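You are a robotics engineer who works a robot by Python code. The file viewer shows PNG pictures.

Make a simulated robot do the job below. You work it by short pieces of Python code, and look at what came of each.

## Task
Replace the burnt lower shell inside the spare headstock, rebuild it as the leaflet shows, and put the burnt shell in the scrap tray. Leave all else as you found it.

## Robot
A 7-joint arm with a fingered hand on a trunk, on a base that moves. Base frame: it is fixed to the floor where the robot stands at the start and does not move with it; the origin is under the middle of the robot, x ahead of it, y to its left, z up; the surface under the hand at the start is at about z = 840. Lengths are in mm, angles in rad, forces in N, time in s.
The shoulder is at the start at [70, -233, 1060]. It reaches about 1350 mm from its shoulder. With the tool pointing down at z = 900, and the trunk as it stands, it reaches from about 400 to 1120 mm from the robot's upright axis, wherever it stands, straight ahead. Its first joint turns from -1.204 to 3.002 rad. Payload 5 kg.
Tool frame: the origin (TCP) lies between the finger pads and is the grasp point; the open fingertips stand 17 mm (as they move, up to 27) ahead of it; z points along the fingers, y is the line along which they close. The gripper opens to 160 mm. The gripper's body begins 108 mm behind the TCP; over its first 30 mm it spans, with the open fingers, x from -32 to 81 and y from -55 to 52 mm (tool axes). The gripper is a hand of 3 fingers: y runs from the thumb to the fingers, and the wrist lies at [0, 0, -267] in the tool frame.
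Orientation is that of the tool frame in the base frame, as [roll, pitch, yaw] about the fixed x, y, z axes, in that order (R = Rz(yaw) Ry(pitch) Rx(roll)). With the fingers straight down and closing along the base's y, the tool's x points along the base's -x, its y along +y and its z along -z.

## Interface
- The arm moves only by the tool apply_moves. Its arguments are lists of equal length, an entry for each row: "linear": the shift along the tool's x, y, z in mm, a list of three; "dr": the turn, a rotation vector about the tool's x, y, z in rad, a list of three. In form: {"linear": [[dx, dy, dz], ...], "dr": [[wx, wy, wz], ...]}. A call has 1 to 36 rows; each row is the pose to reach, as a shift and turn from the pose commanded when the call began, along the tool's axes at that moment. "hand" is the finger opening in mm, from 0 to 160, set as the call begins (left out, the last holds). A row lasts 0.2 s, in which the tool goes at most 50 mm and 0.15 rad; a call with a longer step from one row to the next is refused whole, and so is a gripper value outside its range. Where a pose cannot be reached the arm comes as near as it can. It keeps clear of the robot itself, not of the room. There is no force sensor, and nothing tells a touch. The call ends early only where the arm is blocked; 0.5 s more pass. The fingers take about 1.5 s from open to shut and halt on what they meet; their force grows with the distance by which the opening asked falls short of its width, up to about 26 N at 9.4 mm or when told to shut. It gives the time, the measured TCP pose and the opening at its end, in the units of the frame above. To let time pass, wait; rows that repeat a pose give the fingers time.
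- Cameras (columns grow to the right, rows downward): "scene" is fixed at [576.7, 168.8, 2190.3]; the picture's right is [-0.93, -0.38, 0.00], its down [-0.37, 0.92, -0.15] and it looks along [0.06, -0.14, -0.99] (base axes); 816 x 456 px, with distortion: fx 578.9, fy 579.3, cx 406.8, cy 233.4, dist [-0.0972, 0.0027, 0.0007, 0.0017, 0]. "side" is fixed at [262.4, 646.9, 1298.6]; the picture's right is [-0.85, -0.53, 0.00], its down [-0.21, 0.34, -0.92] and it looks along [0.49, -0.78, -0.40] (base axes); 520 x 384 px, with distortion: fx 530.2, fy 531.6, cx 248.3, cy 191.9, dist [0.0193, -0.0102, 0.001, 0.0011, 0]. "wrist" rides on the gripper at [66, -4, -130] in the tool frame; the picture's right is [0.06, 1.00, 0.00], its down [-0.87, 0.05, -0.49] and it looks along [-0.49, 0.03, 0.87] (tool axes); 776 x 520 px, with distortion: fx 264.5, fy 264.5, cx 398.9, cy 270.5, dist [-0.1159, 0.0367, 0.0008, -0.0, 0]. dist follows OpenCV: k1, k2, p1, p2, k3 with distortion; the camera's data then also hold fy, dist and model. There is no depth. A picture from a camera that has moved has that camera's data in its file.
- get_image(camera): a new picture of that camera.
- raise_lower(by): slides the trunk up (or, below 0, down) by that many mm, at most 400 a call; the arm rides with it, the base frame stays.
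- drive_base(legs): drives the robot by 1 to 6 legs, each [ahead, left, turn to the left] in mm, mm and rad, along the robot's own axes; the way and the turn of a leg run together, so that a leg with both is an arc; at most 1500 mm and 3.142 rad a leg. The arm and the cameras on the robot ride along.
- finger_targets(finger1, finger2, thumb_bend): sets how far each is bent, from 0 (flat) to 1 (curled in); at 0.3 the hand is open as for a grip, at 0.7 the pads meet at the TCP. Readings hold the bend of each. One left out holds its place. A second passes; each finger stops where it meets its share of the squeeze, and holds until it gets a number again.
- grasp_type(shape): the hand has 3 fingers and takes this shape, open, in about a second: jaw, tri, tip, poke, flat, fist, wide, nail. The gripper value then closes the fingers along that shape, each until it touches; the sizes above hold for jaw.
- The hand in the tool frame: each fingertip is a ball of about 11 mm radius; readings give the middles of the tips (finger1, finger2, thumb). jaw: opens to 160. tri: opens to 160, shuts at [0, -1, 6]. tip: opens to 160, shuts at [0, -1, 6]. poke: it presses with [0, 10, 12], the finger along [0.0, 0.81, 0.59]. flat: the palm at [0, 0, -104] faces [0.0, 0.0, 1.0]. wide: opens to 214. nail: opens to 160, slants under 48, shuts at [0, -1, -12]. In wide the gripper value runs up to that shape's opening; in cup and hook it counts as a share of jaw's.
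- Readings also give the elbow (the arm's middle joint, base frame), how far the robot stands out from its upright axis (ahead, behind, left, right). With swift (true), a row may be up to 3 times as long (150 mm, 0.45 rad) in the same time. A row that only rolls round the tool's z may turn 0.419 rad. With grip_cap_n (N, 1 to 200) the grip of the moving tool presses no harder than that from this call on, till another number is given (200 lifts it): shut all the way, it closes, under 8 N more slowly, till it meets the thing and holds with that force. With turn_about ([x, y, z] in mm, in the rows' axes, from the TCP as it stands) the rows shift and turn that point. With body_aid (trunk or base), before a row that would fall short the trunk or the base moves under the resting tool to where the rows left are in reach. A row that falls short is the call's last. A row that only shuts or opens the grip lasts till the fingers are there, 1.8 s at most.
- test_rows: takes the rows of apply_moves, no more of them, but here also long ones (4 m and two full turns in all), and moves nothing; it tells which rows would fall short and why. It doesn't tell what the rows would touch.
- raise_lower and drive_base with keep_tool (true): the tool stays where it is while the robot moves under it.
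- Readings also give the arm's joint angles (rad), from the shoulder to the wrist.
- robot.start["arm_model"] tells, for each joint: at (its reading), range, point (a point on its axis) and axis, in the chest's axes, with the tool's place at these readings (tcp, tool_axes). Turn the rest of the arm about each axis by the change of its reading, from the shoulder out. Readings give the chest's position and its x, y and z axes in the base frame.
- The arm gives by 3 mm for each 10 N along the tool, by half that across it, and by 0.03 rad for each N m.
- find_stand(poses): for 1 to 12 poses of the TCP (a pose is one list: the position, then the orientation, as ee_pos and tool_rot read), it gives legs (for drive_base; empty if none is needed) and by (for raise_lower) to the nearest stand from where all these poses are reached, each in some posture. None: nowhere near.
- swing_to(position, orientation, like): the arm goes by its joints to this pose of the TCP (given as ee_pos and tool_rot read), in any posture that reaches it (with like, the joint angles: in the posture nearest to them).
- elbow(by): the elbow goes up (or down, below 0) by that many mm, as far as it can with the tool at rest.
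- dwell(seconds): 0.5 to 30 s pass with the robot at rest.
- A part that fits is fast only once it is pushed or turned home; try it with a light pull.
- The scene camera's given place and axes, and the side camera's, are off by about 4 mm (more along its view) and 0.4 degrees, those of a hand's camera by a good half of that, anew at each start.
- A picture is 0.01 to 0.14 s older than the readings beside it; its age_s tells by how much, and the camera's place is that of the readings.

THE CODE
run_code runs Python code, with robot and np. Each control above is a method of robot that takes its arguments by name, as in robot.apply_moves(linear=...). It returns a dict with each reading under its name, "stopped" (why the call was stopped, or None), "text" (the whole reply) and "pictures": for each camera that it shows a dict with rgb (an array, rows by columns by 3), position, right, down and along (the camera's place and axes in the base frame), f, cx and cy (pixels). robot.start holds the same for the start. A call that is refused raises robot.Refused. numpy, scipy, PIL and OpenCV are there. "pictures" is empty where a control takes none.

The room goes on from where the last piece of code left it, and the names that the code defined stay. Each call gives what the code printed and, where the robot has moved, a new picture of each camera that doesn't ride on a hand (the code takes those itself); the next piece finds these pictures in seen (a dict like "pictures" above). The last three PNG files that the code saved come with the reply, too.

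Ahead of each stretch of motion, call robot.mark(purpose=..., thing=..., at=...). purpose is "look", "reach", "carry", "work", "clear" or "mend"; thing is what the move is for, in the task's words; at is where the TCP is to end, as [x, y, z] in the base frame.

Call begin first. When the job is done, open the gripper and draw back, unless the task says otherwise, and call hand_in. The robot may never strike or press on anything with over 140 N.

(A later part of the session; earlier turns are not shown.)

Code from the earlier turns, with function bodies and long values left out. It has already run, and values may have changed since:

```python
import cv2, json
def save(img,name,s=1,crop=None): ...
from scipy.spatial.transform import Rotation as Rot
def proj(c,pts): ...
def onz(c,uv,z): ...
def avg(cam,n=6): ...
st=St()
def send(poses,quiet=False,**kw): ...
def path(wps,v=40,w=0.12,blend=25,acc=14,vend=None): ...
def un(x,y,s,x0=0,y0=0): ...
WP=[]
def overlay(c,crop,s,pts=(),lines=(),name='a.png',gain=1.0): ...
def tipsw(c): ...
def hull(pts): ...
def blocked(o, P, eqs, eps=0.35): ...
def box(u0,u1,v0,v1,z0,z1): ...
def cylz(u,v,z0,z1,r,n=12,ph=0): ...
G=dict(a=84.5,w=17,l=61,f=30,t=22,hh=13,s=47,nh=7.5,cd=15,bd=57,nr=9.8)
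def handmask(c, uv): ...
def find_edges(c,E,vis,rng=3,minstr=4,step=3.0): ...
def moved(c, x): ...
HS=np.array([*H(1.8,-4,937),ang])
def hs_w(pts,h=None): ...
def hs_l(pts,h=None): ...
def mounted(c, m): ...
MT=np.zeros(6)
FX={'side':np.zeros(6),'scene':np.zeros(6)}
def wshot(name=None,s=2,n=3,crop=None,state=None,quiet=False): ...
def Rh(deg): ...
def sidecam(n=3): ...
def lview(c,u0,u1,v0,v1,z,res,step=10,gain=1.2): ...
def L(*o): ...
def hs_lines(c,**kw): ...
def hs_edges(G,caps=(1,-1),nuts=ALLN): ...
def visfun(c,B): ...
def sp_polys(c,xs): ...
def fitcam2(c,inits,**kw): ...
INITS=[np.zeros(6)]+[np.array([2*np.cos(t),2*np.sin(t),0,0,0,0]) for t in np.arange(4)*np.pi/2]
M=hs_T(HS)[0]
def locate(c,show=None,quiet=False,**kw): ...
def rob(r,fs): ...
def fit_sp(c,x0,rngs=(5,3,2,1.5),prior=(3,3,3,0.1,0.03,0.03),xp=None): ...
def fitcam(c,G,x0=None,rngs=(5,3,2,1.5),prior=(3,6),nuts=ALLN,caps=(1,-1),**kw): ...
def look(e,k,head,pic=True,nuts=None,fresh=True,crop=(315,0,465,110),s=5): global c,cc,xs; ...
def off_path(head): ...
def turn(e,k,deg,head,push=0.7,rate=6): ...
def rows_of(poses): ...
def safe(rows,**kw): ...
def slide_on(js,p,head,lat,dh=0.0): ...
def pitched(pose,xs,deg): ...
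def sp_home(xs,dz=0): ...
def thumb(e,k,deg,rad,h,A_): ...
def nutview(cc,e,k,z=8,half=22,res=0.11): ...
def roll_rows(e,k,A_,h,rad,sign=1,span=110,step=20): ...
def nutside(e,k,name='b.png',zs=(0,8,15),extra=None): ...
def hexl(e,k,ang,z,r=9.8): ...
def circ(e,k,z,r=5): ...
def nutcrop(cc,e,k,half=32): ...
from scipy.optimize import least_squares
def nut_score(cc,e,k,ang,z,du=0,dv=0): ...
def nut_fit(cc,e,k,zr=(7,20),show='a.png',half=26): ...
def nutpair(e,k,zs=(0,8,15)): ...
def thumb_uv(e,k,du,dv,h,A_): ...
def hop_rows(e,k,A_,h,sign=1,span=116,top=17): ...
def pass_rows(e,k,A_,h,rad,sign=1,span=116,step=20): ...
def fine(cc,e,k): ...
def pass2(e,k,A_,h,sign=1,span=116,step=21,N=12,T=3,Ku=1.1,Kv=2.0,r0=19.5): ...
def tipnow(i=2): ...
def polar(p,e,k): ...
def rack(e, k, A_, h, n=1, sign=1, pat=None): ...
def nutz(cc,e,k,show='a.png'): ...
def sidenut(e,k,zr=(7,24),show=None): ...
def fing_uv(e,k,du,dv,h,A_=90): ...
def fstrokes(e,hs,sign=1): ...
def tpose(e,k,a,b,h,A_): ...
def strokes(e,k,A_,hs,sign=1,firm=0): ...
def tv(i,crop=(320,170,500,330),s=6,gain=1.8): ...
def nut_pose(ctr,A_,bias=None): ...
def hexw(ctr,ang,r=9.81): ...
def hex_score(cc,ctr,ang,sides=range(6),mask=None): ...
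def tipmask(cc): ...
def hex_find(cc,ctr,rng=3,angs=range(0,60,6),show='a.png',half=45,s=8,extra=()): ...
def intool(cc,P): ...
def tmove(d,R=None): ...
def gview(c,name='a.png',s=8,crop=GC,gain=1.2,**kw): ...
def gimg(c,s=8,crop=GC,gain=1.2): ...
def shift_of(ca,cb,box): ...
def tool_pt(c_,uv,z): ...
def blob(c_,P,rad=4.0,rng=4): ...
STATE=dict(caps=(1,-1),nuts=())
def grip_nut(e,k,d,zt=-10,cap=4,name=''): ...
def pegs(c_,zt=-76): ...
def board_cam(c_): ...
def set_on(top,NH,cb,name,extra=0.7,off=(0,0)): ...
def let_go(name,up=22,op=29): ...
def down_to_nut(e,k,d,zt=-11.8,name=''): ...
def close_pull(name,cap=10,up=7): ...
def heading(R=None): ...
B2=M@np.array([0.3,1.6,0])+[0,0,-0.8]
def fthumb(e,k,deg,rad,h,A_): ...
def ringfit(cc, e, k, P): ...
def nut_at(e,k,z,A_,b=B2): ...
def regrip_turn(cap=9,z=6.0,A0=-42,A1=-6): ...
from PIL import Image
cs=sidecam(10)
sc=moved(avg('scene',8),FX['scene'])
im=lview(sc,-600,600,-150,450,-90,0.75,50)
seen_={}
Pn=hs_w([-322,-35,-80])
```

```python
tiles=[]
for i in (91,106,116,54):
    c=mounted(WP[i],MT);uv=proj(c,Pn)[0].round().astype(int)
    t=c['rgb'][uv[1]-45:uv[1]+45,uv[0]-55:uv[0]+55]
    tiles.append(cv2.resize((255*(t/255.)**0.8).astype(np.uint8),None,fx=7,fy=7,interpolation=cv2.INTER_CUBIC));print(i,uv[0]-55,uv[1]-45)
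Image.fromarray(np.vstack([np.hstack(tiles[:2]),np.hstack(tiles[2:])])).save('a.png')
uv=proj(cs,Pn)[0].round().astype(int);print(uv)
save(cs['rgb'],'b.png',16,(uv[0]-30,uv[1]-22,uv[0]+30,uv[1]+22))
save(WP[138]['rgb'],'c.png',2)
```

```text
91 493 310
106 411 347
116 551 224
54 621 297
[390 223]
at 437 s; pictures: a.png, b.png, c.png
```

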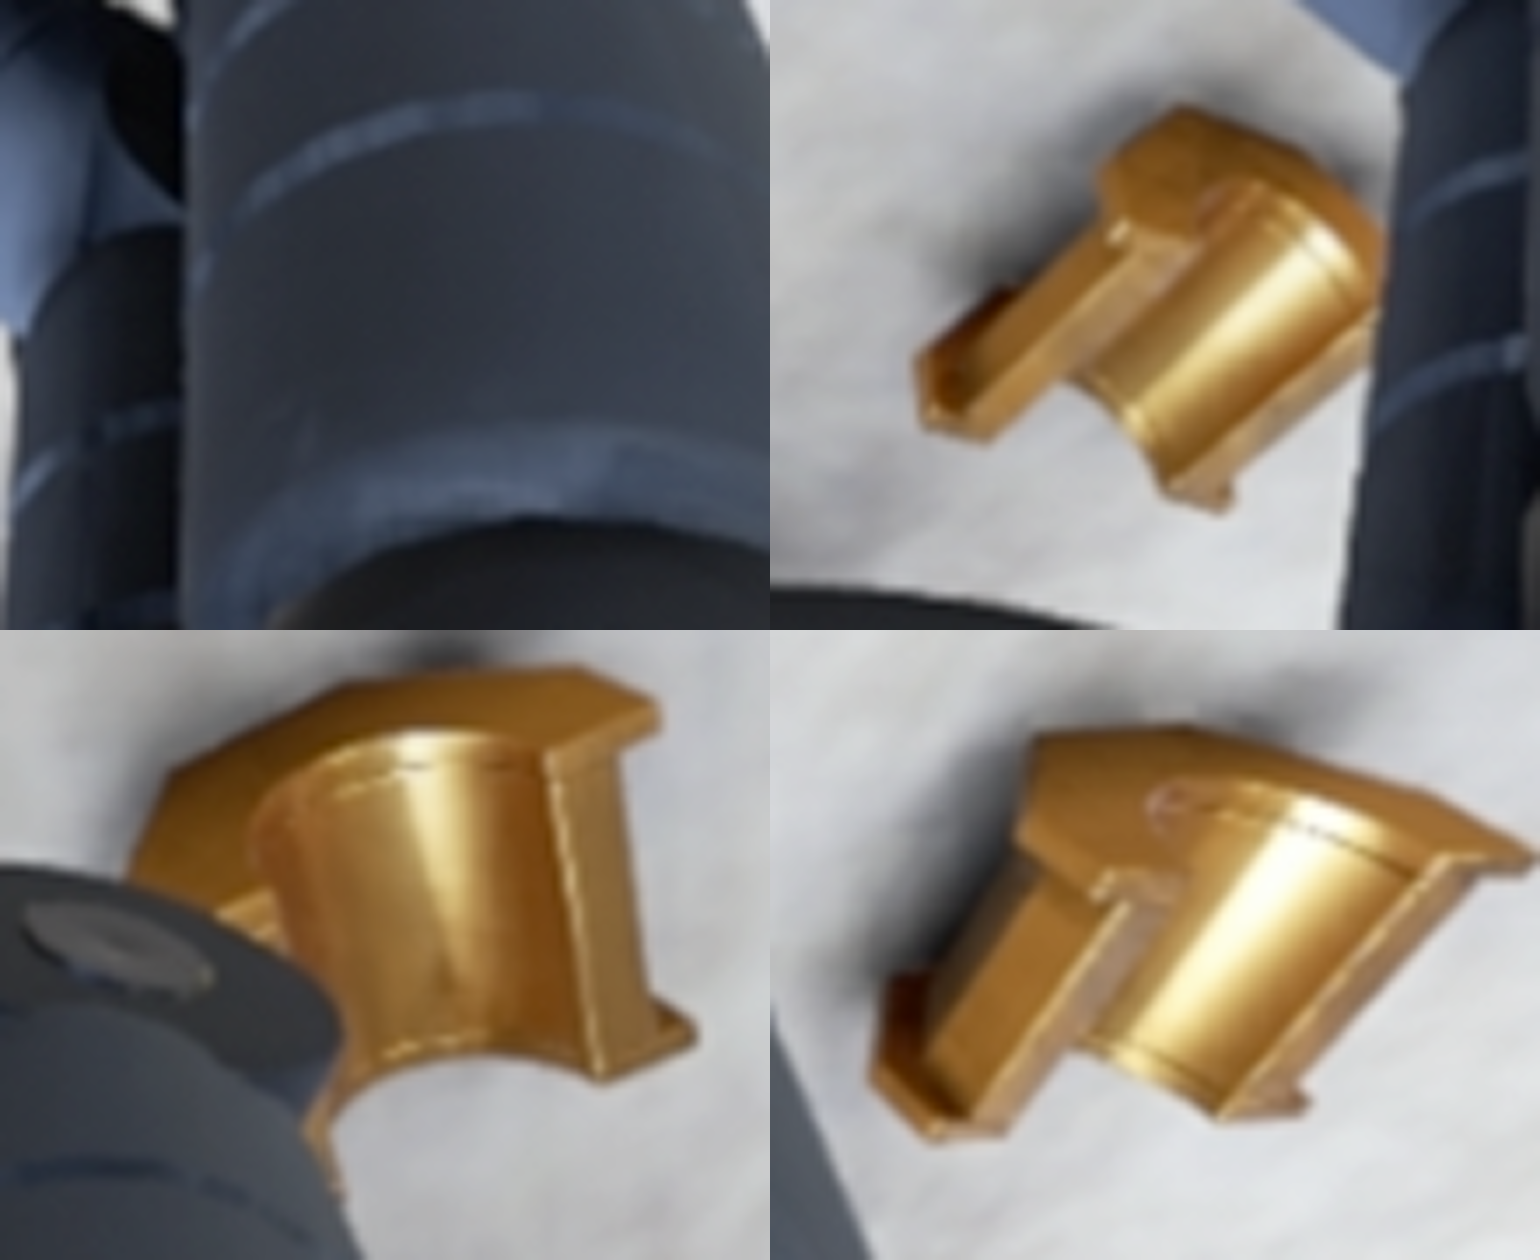

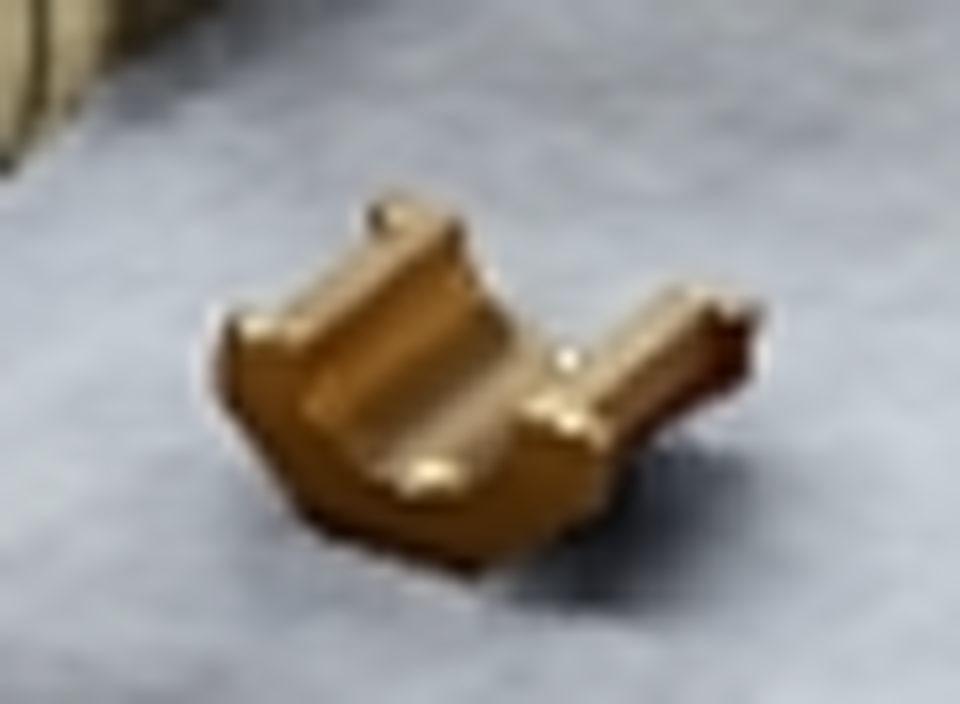

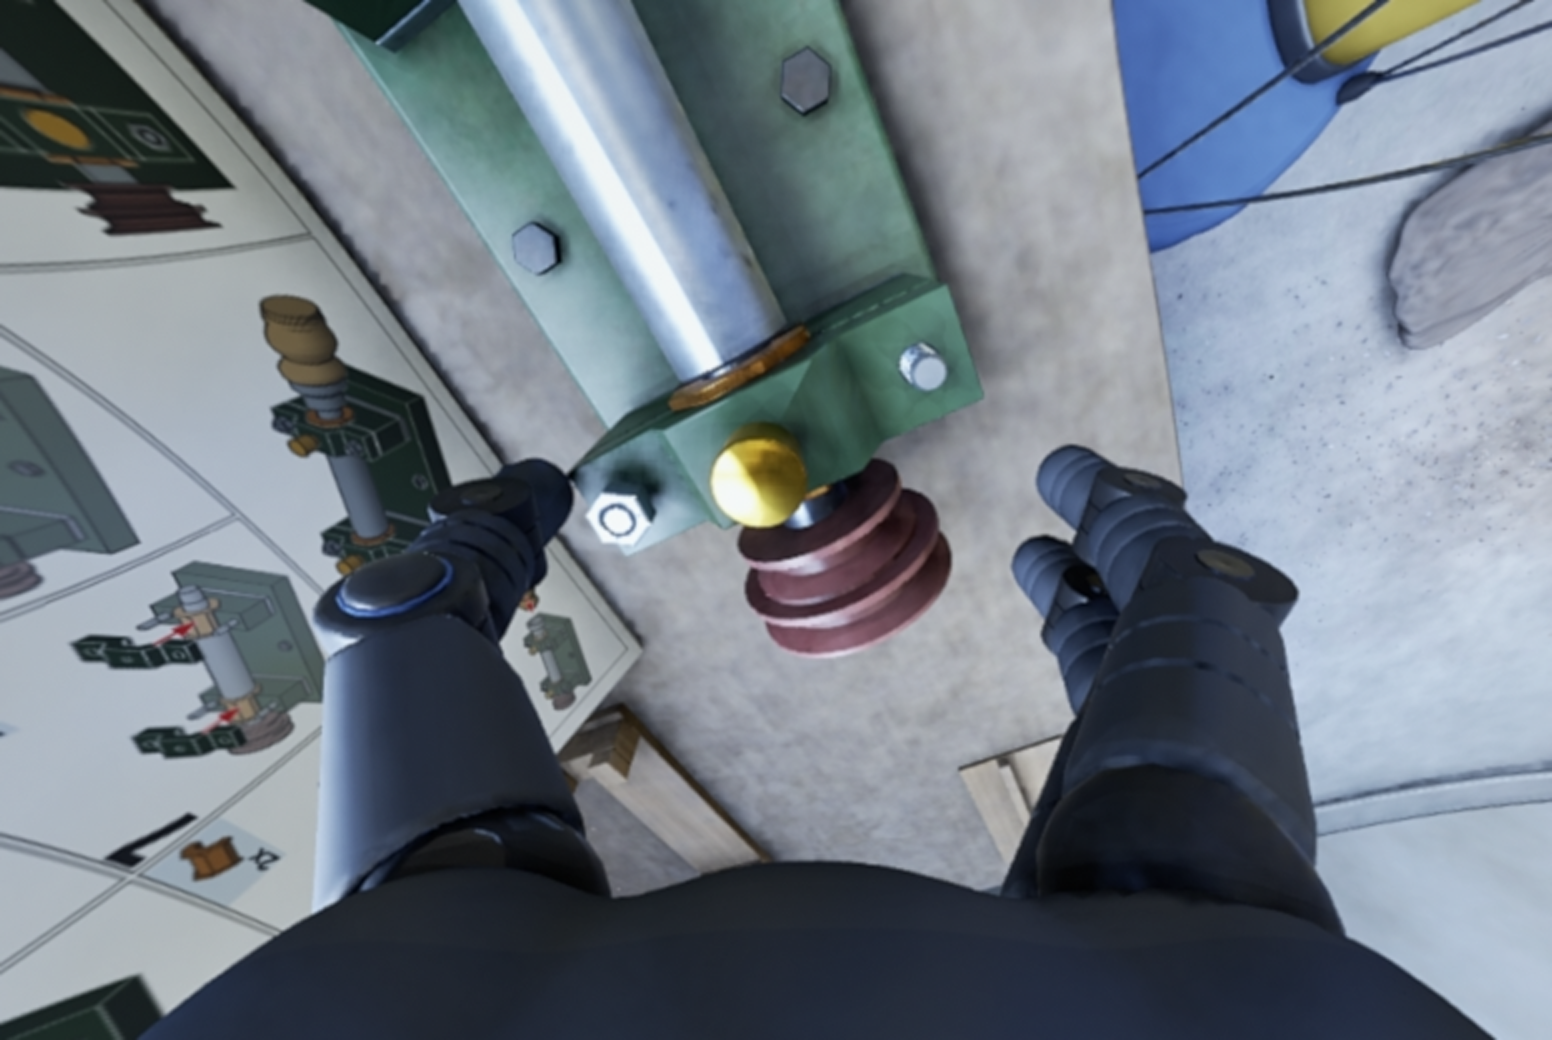

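```python
def lw(p,b=(0,0,0)): return hs_w(np.array(p,float)-np.array(b,float))
tgt=lw([-84.9,0,24],B2)
rows=path([(lw([-392,82,15]),Rh(62),30),(lw([-270,20,62]),Rh(85),45),(lw([-130,0,50],B2),Rh(90),45),(tgt,Rh(90),25)],w=0.12)
robot.mark(purpose='reach',thing='chuck-side cap',at=lw([-84.9,0,1]).tolist())
safe(rows,hand=146,grip_cap_n=200)
c=wshot('a.png',2); cc=locate(c)
print(hs_l(cc['tcp']),heading(cc['R']),[np.round(hs_l(t),1) for t in tipsw(cc)])
overlay(cc,(230,130,570,390),4,lines=hs_lines(cc,**STATE),name='b.png')
```

```text
t 440.2 pos [586.1   2.3 956.8] H [-85.65  -2.66 956.8 ] err [ 0.36 -0.46 -3.05] rot err [-5.9  0.9 -1.8] open 146.2 stop None
   tips [[15.9, 82.6, 7.1], [-15.0, 82.6, 6.5], [-0.1, -85.1, 5.5]] q [1.869, 0.817, -2.065, 2.218, -1.239, -0.003, -0.003]
pic 154 tcp local [-85.73   0.9   24.24] off cmd [ 0.8   0.85 -0.56] rot [-3.4 -0.6 -1.7]
  fit: tcp shift [-0.34  0.14  0.4 ] rot [-7.41 -2.67  1.08] n 305 md 0.31
[-86.06   1.04  24.64] 89.96786686640402 [array([-102. ,  -81.5,   17.2]), array([-71.1, -81.5,  17.5]), array([-86.1,  86.2,  19.6])]
at 440 s; pictures: scene, side, a.png, b.png
```

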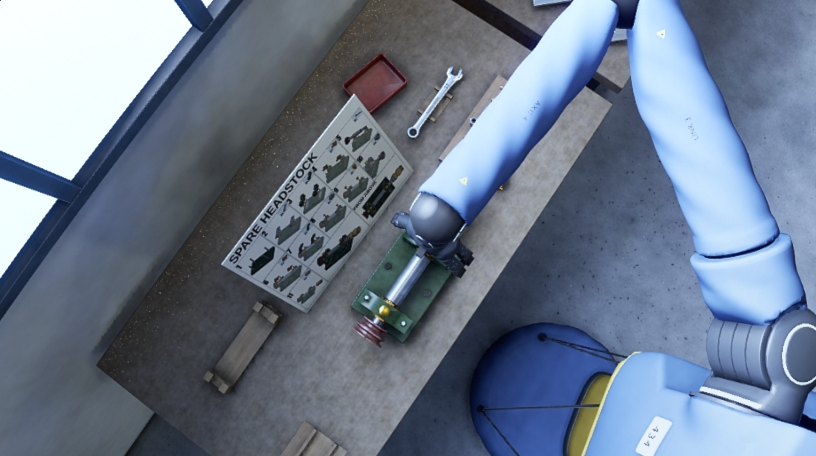

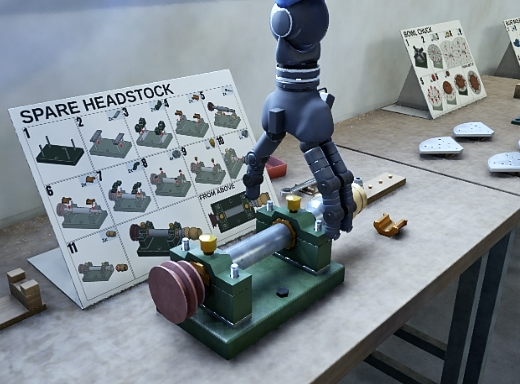

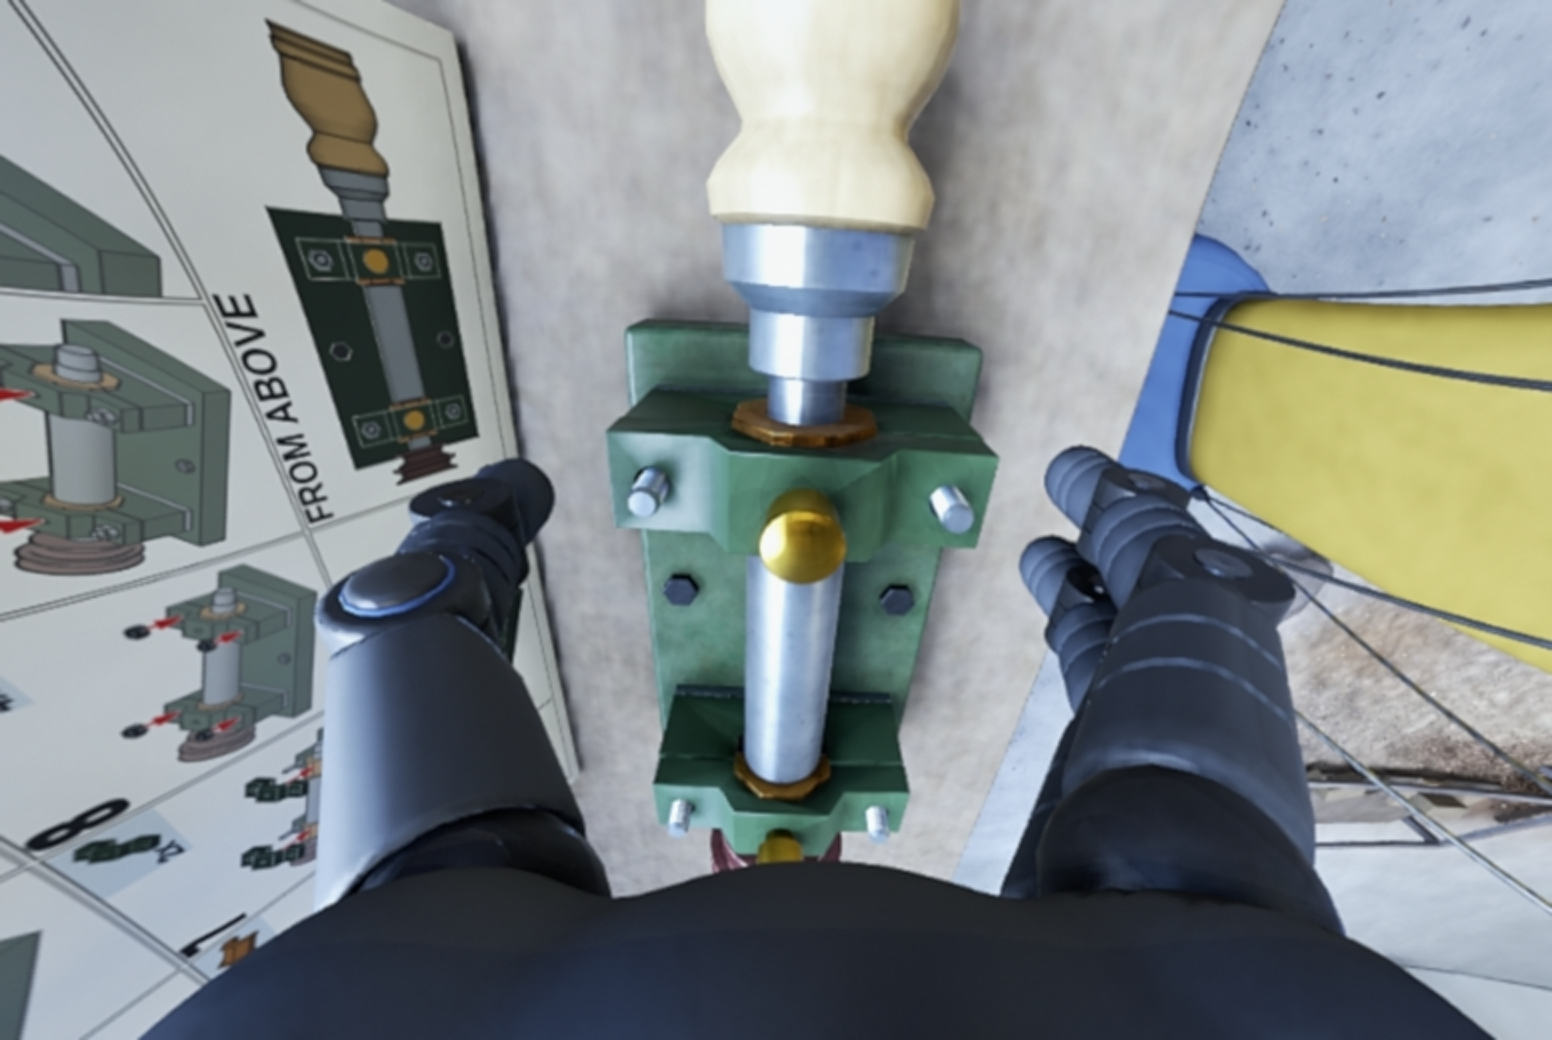

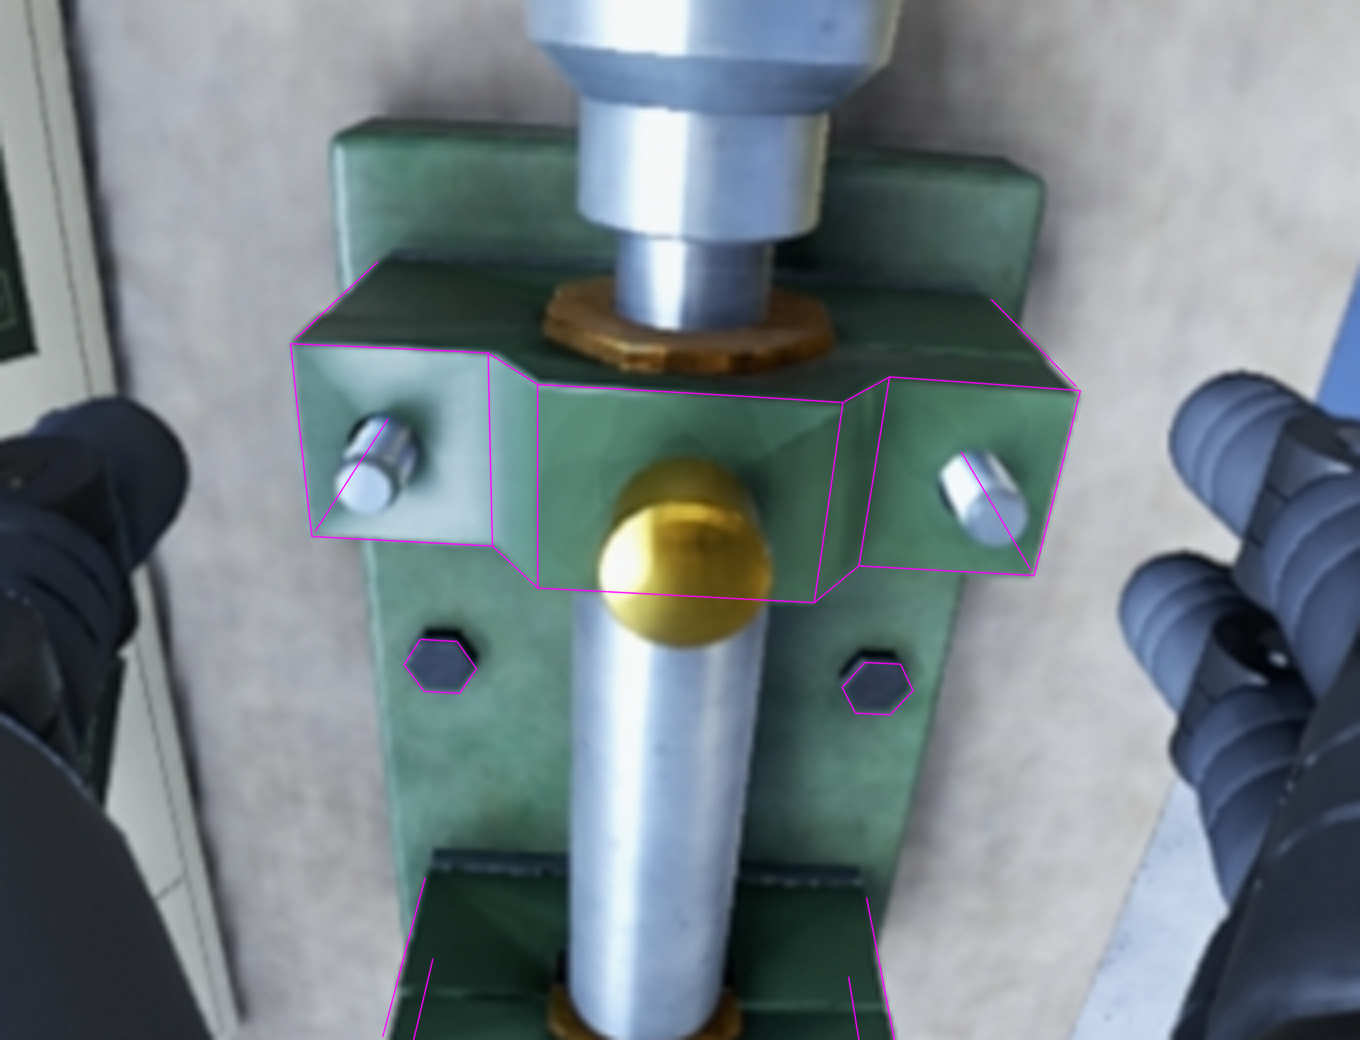

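```python
def corr(cc,target):
    "commanded position that brings the located tcp to the local target"
    return st.p+(hs_w(np.array(target,float))-cc['tcp'])
p=corr(cc,[-84.9,0,0.0])
send(path([(p,st.R,14)]),hand=138)
robot.mark(purpose='carry',thing='chuck-side cap',at=lw([425,-52,-65]).tolist())
send([(st.p,st.R)],hand=100,grip_cap_n=200)
c=wshot(); cc0=locate(c); print(hs_l(cc0['tcp']))
CAPC_PICK=(st.p.copy(),st.R.copy(),np.array(st.last['ee_pos']))
send([(st.p+[0,0,z],st.R) for z in (1.5,3.5,6,8)])
c=wshot('a.png',3,crop=(200,130,600,420))
cs=sidecam(4);save(cs['rgb'],'b.png',6,(200,150,380,310))
```

```text
t 441.2 pos [585.6   3.8 933.5] H [-84.29  -3.48 933.5 ] err [ 0.62 -0.32 -1.71] rot err [-4.   0.5 -1.8] open 133.3 stop None
   tips [[14.7, 76.1, 7.4], [-14.2, 77.3, 7.0], [0.5, -77.9, 6.0]] q [1.827, 0.812, -2.073, 2.201, -1.22, -0.044, -0.016]
t 442.2 pos [585.5   4.2 933.4] H [-83.93  -3.66 933.4 ] err [ 0.52  0.08 -1.81] rot err [-1.1 -0.4 -2.8] open 120.9 stop None
   tips [[14.4, 69.8, 6.1], [-14.9, 70.1, 6.5], [-0.2, -69.7, 6.1]] q [1.829, 0.813, -2.073, 2.203, -1.22, -0.045, -0.016]
pic 155 tcp local [-84.78   0.41  -0.68] off cmd [ 0.59  1.4  -0.84] rot [-2.3 -1.8 -2.6]
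  fit: tcp shift [-0.22  1.51  0.52] rot [-3.93 -4.08  7.31] n 230 md 0.29
[-85.     1.92  -0.16]
t 443.3 pos [585.7   3.5 939.9] H [-84.56  -3.31 939.9 ] err [ 0.72 -0.62 -3.31] rot err [-1.1 -0.4 -2.8] open 119.7 stop None
   tips [[14.4, 69.8, 6.1], [-14.9, 70.1, 6.5], [-0.2, -69.7, 6.1]] q [1.836, 0.815, -2.066, 2.208, -1.227, -0.035, -0.01]
pic 156 tcp local [-84.33  -0.03   5.11] off cmd [ 1.03  0.96 -3.05] rot [-0.7 -0.1 -0.8]
at 443 s; pictures: scene, side, a.png, b.png
```

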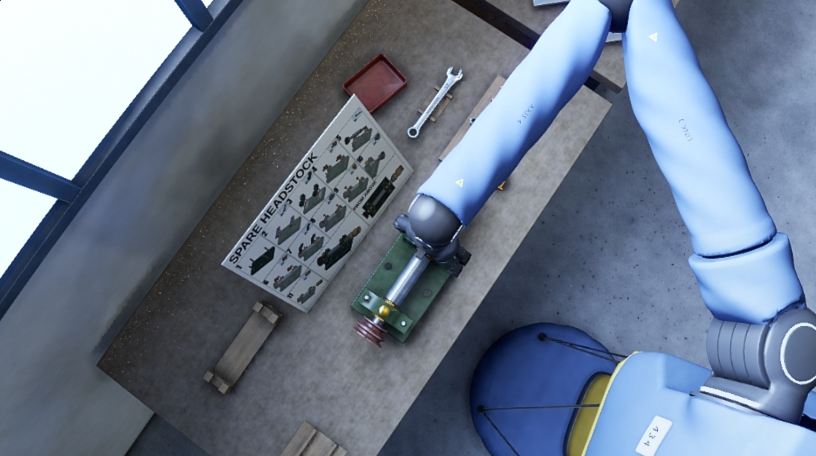

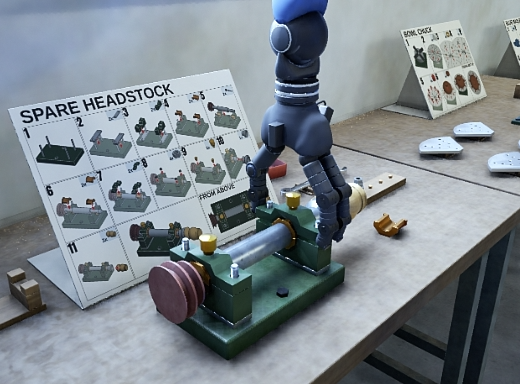

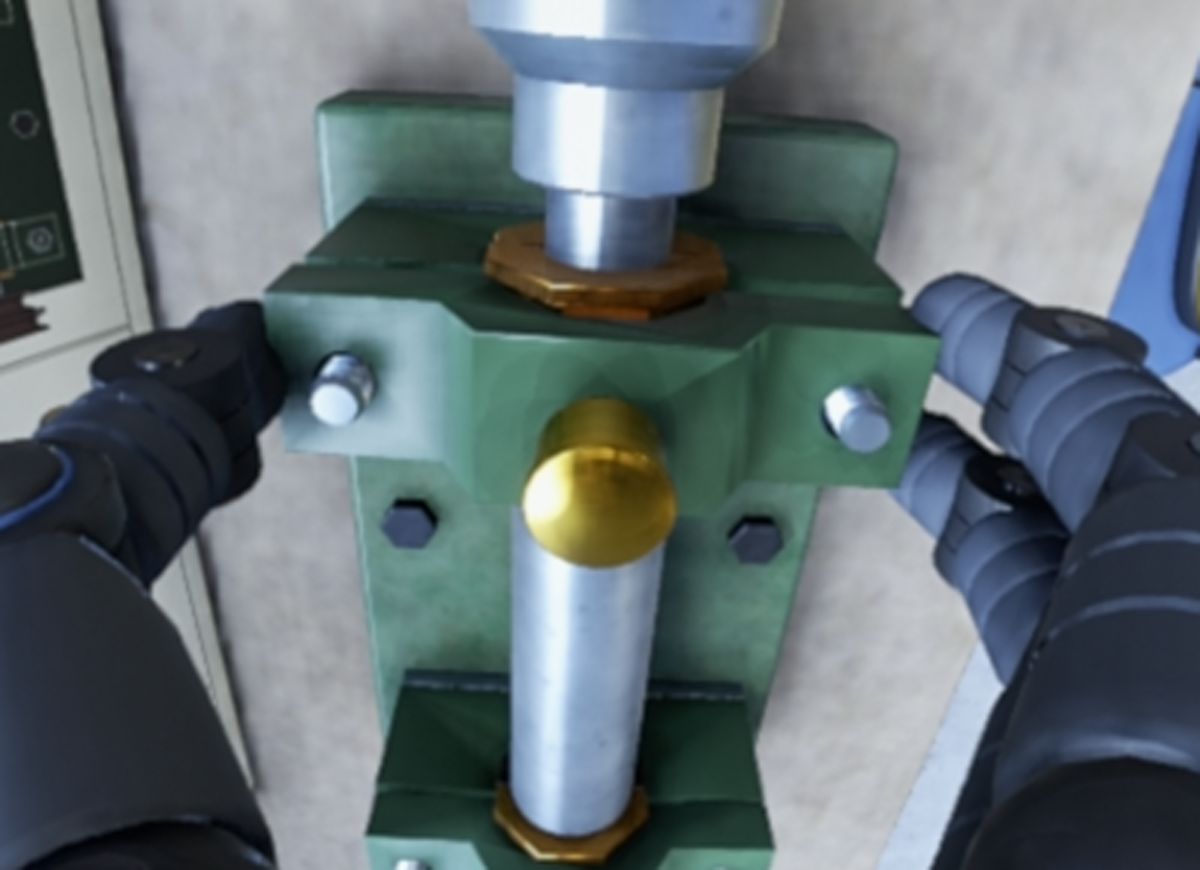

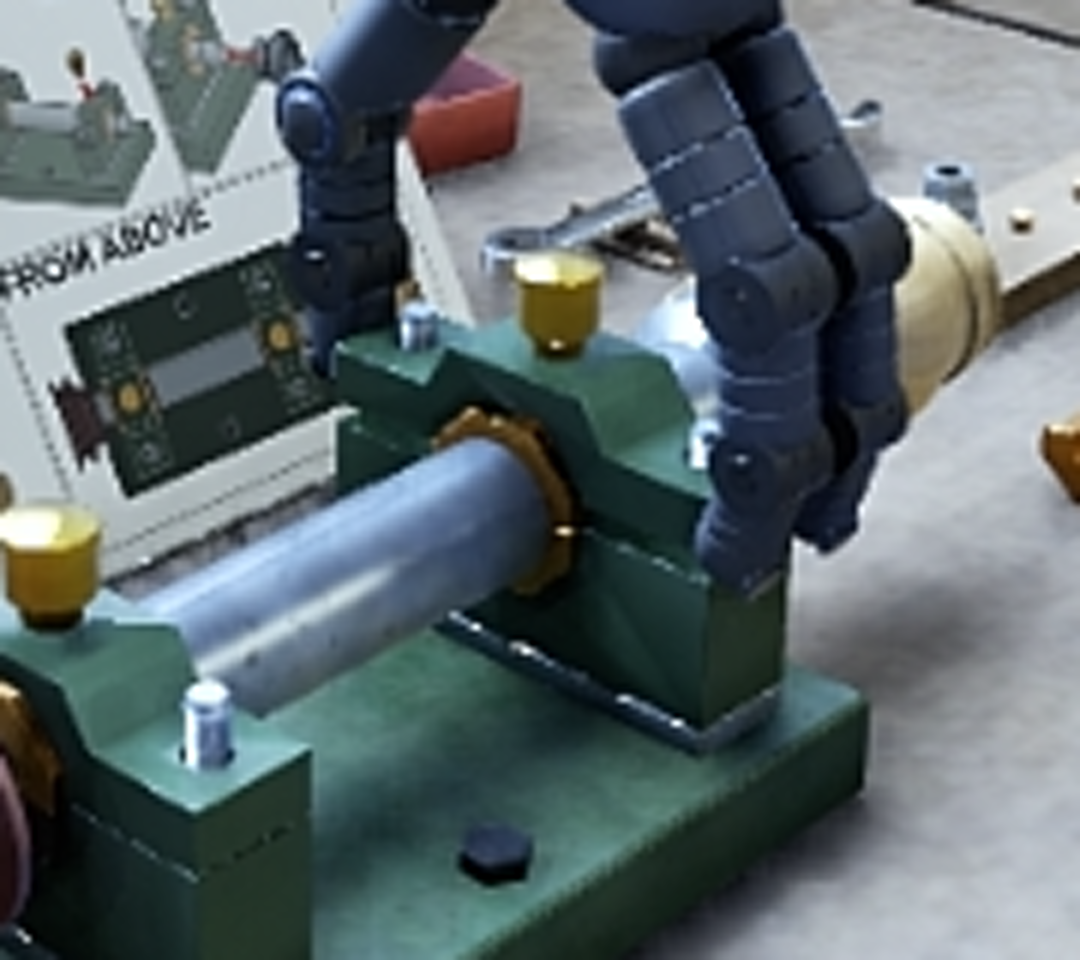

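```python
p0=st.p.copy()
rows=[(p0+[0,0,z],st.R) for z in (3,7,12,18,25,33)]
keep=(st.p,st.R); st.p=rows[-1][0]
rows+=path([(p0+[0,0,66],st.R,25),(lw([90,-10,90]),Rh(90),45),(lw([380,-50,70]),Rh(90),45),(lw([478,-52,10]),Rh(90),35),(lw([480,-52,-40]),Rh(90),25)],blend=20,acc=12)
st.p,st.R=keep
robot.mark(purpose='carry',thing='chuck-side cap',at=lw([480,-52,-69]).tolist())
safe(rows)
c=wshot('a.png',2)
```

```text
t 449.4 pos [656.5 567.6 893.3] H [481.38 -57.41 893.3 ] err [-0.05  0.35 -1.75] rot err [-3.1  0.1 -2.8] open 119.2 stop None
   tips [[14.4, 69.8, 6.1], [-14.9, 70.1, 6.5], [-0.2, -69.7, 6.1]] q [1.686, -0.223, -1.969, 1.414, -1.173, 0.169, 0.297]
pic 157 tcp local [480.77 -51.37 -42.29] off cmd [ 0.77  0.63 -2.29] rot [-4.1 -2.5 -2.2]
at 449 s; pictures: scene, side, a.png
```

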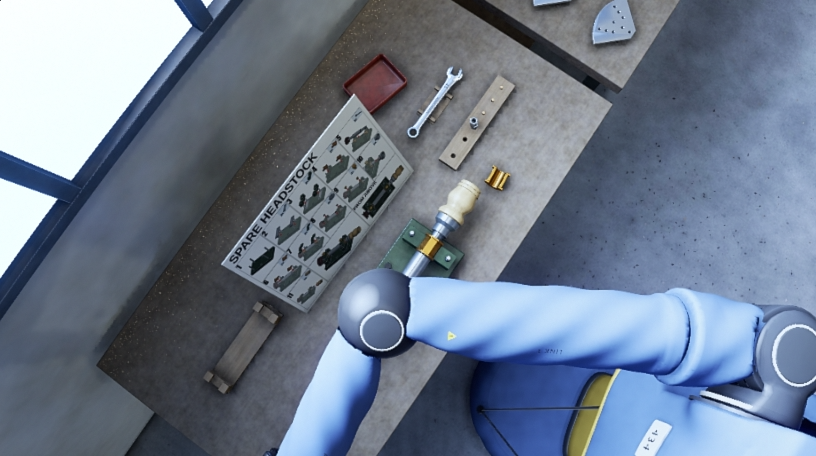

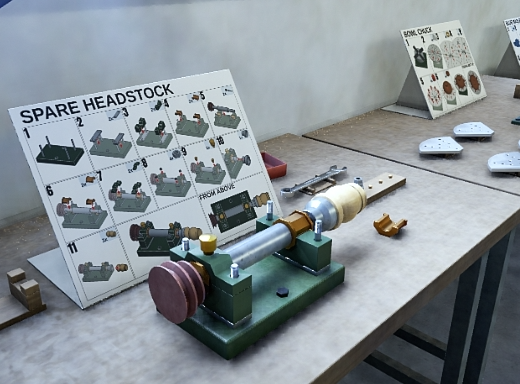

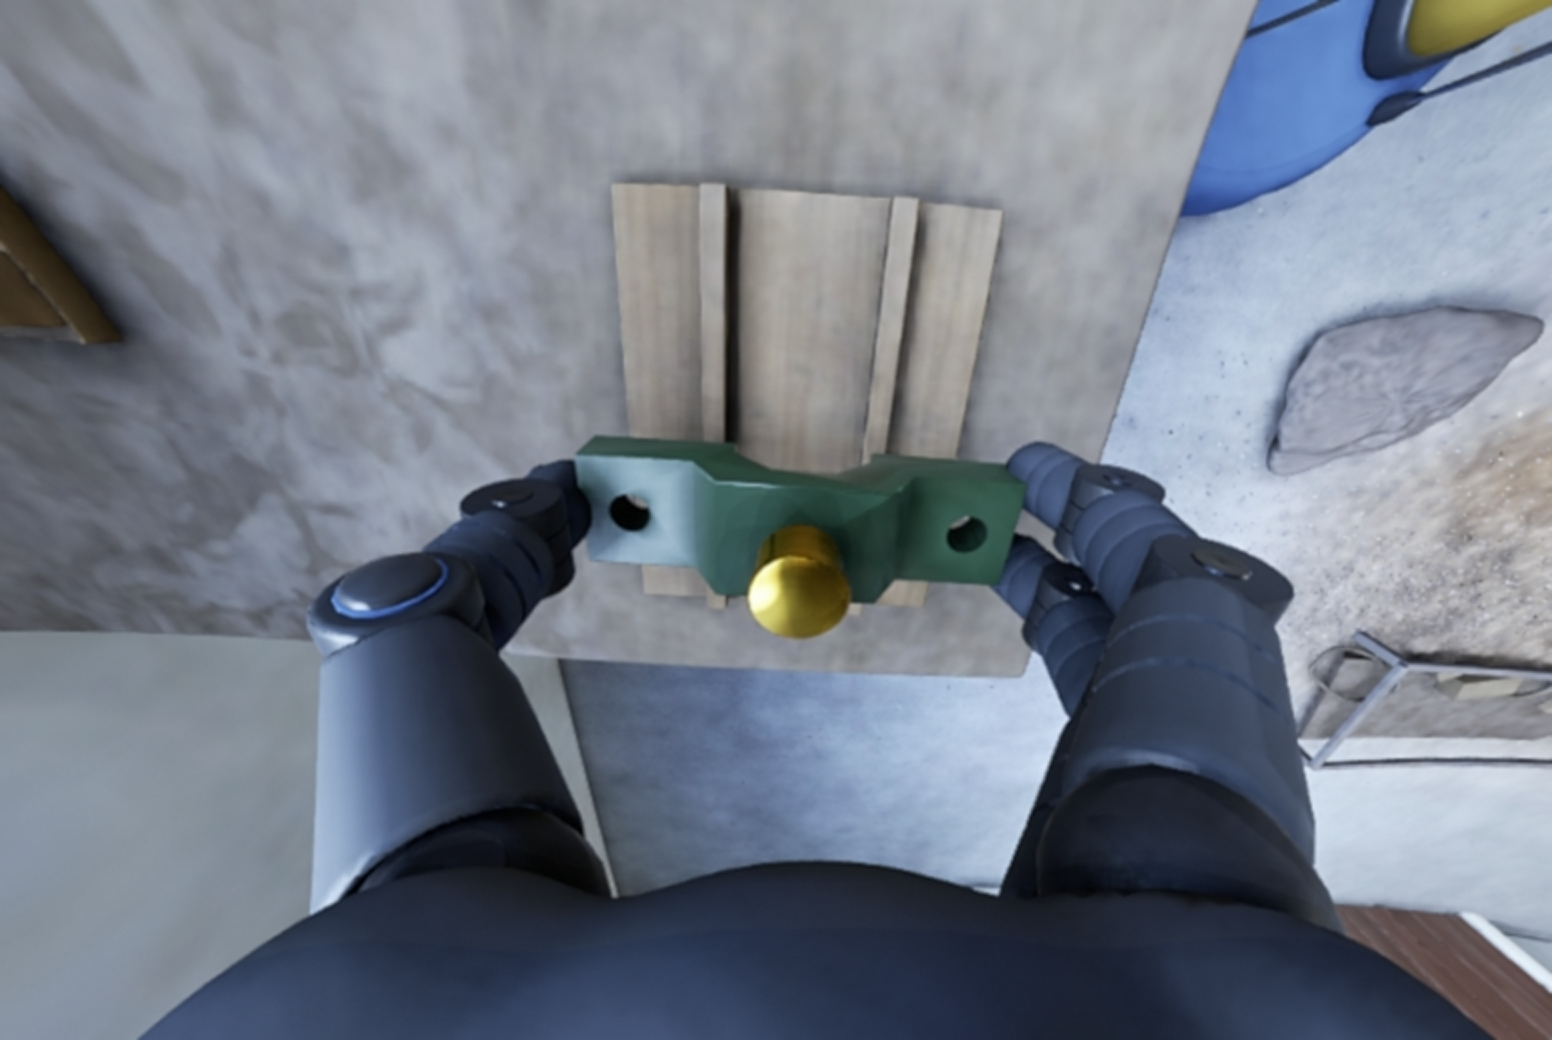

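```python
ZB=HS[2]
def lz(c,x,y,z,s=2,x0=0,y0=0): return np.round(hs_l(onz(c,un(x,y,s,x0,y0),ZB+z)),1)
for z in(-85.5,-82):
    print(z,[lz(c,*q,z) for q in[(700,184),(726,184),(893,197),(918,198),(708,607),(726,608),(858,614)]])
print([lz(c,*q,-90.5) for q in[(613,184),(1002,211),(644,593),(924,606)]])
print([lz(c,*q,-94.5) for q in[(1022,677),(500,654),(1258,0),(122,341)]])
# earlier view with the rest's corner
c138=locate(mounted(WP[138],MT),quiet=True)
print(L((c,un(613,184,2)),(c138,un(960,768,2))))
print(L((c,un(700,184,2)),(c138,un(997,767,2))))
```

```text
-85.5 [array([395.5, -18.3, -85.5]), array([395.2, -25.7, -85.5]), array([395.5, -73.7, -85.5]), array([395.2, -81. , -85.5]), array([544.2, -18.2, -85.5]), array([544.2, -25.6, -85.5]), array([544.1, -80.1, -85.5])]
-82 [array([395.8, -18.9, -82. ]), array([395.5, -26.2, -82. ]), array([395.9, -73.2, -82. ]), array([395.5, -80.3, -82. ]), array([541.6, -18.8, -82. ]), array([541.6, -26. , -82. ]), array([541.4, -79.4, -82. ])]
[array([395.9,   8.4, -90.5]), array([ 395.8, -108. ,  -90.5]), array([542.5,   9.4, -90.5]), array([ 542.2, -108.6,  -90.5])]
[array([ 585. , -166.1,  -94.5]), array([585.9,  84.1, -94.5]), array([ 343. , -166. ,  -94.5]), array([449. , 188.5, -94.5])]
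(array([395.4 ,   8.47, -94.77]), array([1.2, 1.2]))
(array([395.37, -18.16, -86.87]), array([0.1, 0.1]))
at 449 s; pictures: none, as the robot has not moved
```

```python
RL=np.stack([M[:,0],-M[:,1],[0,0,1.]],1)      # right-handed part axes: x=+u, y=-v, z up
def xf(P,pose): return np.array(P)@pose[1].T+pose[0]
def dpose(pose,x): return (pose[0]+pose[1]@x[:3],pose[1]@Rot.from_rotvec(np.array(x[3:6])/1000).as_matrix())
def vis_obj(c,pose,B,BL=(),hand=True):
    def vis(P,uv):
        ok=handmask(c,uv) if hand and 'tips' in c else np.ones(len(P),bool)
        o=(np.array(c['position'])-pose[0])@pose[1];Po=(P-pose[0])@pose[1]
        for b in B: ok&=~blocked(o,Po,b,eps=0.15)
        for b in BL: ok&=~blocked(hs_l(c['position']),hs_l(P),b,eps=0.15)
        return ok
    return vis
def fit_obj(cams,E,B,pose0,rngs=(4,2.5,1.5),prior=(3,3,3,40,40,40),BL=(),hand=True,x0=None,minstr=4):
    cams=cams if isinstance(cams,(list,tuple)) else [cams]
    x=np.zeros(6) if x0 is None else np.array(x0,float);prior=np.array(prior,float)
    for rg in rngs:
        ps=dpose(pose0,x);obs=[]
        for c_ in cams:
            I,S_,uv,nr=find_edges(c_,xf(E,ps),vis_obj(c_,ps,B,BL,hand),rg,minstr,2.0)
            obs.append((c_,E[I,0]+(E[I,1]-E[I,0])*S_[:,None],uv,nr))
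        def res(x): return np.concatenate([((proj(c_,xf(P,dpose(pose0,x)))-uv)*nr).sum(1) for c_,P,uv,nr in obs if len(P)])
        s=least_squares(lambda x:np.concatenate([rob(res(x),rg*.25)/0.7,x/prior]),x);x=s.x
    r=res(x)
    return dpose(pose0,x),x,(len(r),round(float(np.median(np.abs(r))),2),round(float(np.exp(-(r/.5)**2).sum())))
def olines(c,E,pose): return [proj(c,np.linspace(p,q,4)) for p,q in xf(E,pose)]
def cap_model():
    w,l,f,t,hh=[G[k] for k in 'w l f t hh'.split()];E=[]
    prof=[(-l,0),(-f,0),(-t,hh),(t,hh),(f,0),(l,0)]
    for u in(-w,w):
        E+=[((u,*p),(u,*q)) for p,q in zip(prof[:-1],prof[1:])]
        for k in(1,-1): E+=[((u,k*l,0),(u,k*l,-15)),((u,k*l,-15),(u,k*22,-15))]
    E+=[((-w,*p),(w,*p)) for p in prof]
    for k in(1,-1): E.append(((-w,k*l,-15),(w,k*l,-15)))
    B=[hull(box(-w,w,-l,l,-15,0)),hull([(u,v,z) for u in(-w,w) for v,z in prof[1:5]]),hull(cylz(0,0,hh,38,13.5))]
    return np.array(E,float),B
CAPE,CAPB=cap_model()
def rel(c,pose): return (c['R'].T@(pose[0]-c['tcp']),c['R'].T@pose[1])
def unrel(c,rp): return (c['tcp']+c['R']@rp[0],c['R']@rp[1])
def show_pose(pose): return np.round(hs_l(pose[0]),2),np.round(np.degrees(Rot.from_matrix(RL.T@pose[1]).as_rotvec()),2)
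RCAP0=(np.zeros(3),Rh(90).T@RL)
for i in(155,156,157):
    c_=mounted(WP[i],MT);ps,x,q=fit_obj(c_,CAPE,CAPB,unrel(c_,RCAP0));print(i,np.round(x,2),q,show_pose(ps))
overlay(c_,(270,200,530,330),6,lines=olines(c_,CAPE,ps),name='a.png')
```

```text
155 [ 0.48  0.08 -0.68 14.85 -8.98 -5.59] (273, 0.22, 180) (array([-84.29,   0.33,  -1.36]), array([ 0.72, -0.41, -0.47]))
156 [ 0.03  0.48 -0.22 27.28 -3.42 -0.62] (293, 0.27, 189) (array([-84.3 ,  -0.51,   4.89]), array([ 1.55, -0.16, -0.08]))
157 [ 0.18  0.34 -0.83 25.8  -2.61 -1.76] (258, 0.24, 163) (array([480.95, -51.71, -43.12]), array([ 1.29,  0.05, -0.23]))
at 449 s; pictures: a.png
```

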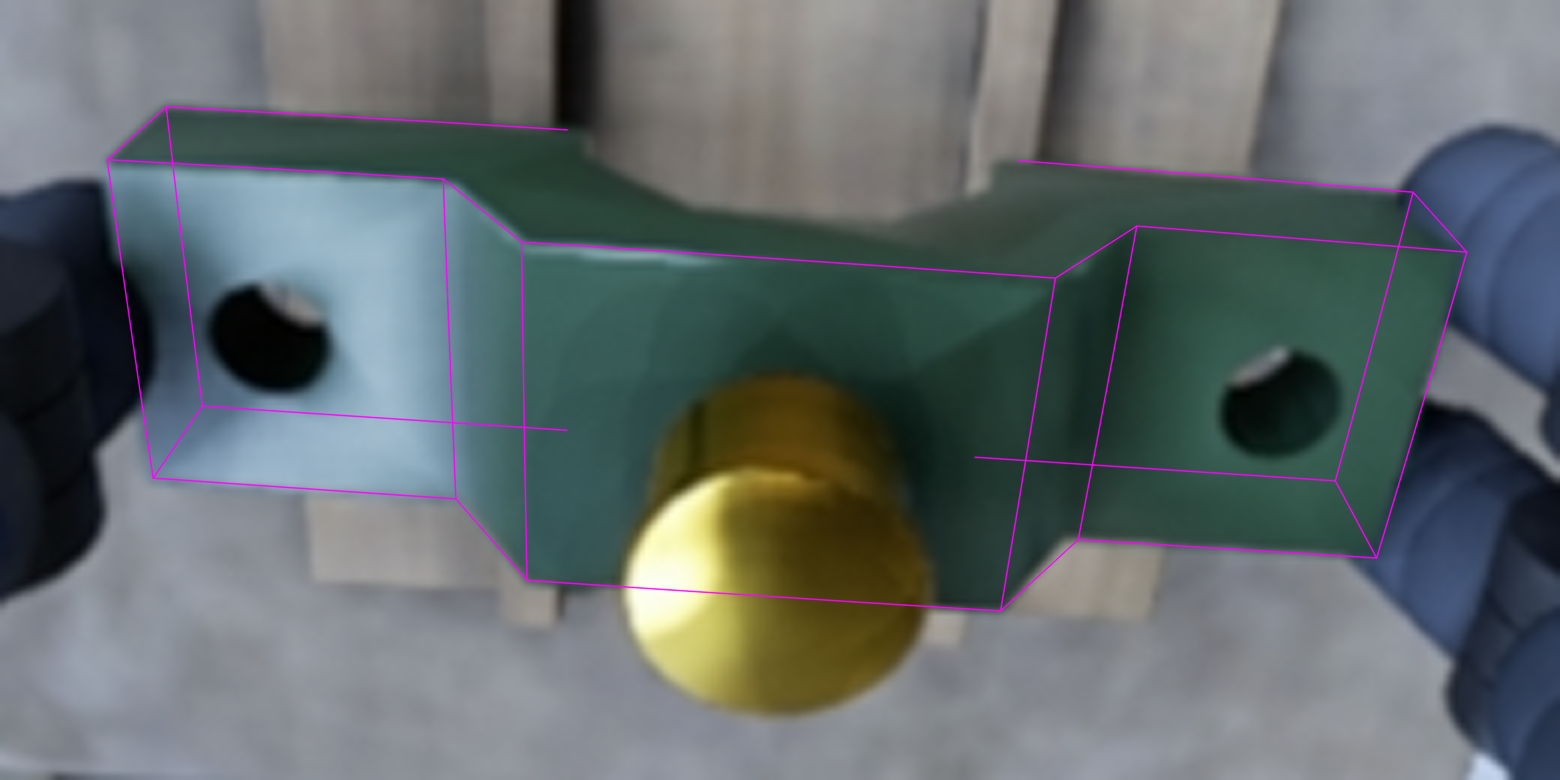

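```python
d=hs_w([503,-49.7,-71.3])-ps[0]
send(path([(st.p+d*[1,1,0.6],st.R,16),(st.p+d,st.R,5)],blend=4,acc=8))
c=wshot('a.png',2);ps,x,q=fit_obj(c,CAPE,CAPB,unrel(c,RCAP0));print(np.round(x,2),q,show_pose(ps))
c0_=mounted(WP[157],MT)
```

```text
t 450.9 pos [663.4 588.  866.2] H [502.8  -55.13 866.2 ] err [ 0.15 -0.35 -0.67] rot err [-2.6  2.2 -2.8] open 119.3 stop None
   tips [[14.4, 69.8, 6.1], [-14.6, 69.1, 6.5], [-0.1, -69.9, 5.5]] q [1.648, -0.269, -1.993, 1.332, -1.161, 0.169, 0.267]
pic 158 tcp local [502.51 -49.46 -69.29] off cmd [ 0.46  0.53 -1.11] rot [-2.5 -1.6 -1.4]
[ 0.05 -0.04 -0.5  16.8  -1.28 -5.07] (281, 0.31, 157) (array([502.56, -49.42, -69.79]), array([ 0.84,  0.04, -0.37]))
at 451 s; pictures: scene, side, a.png
```

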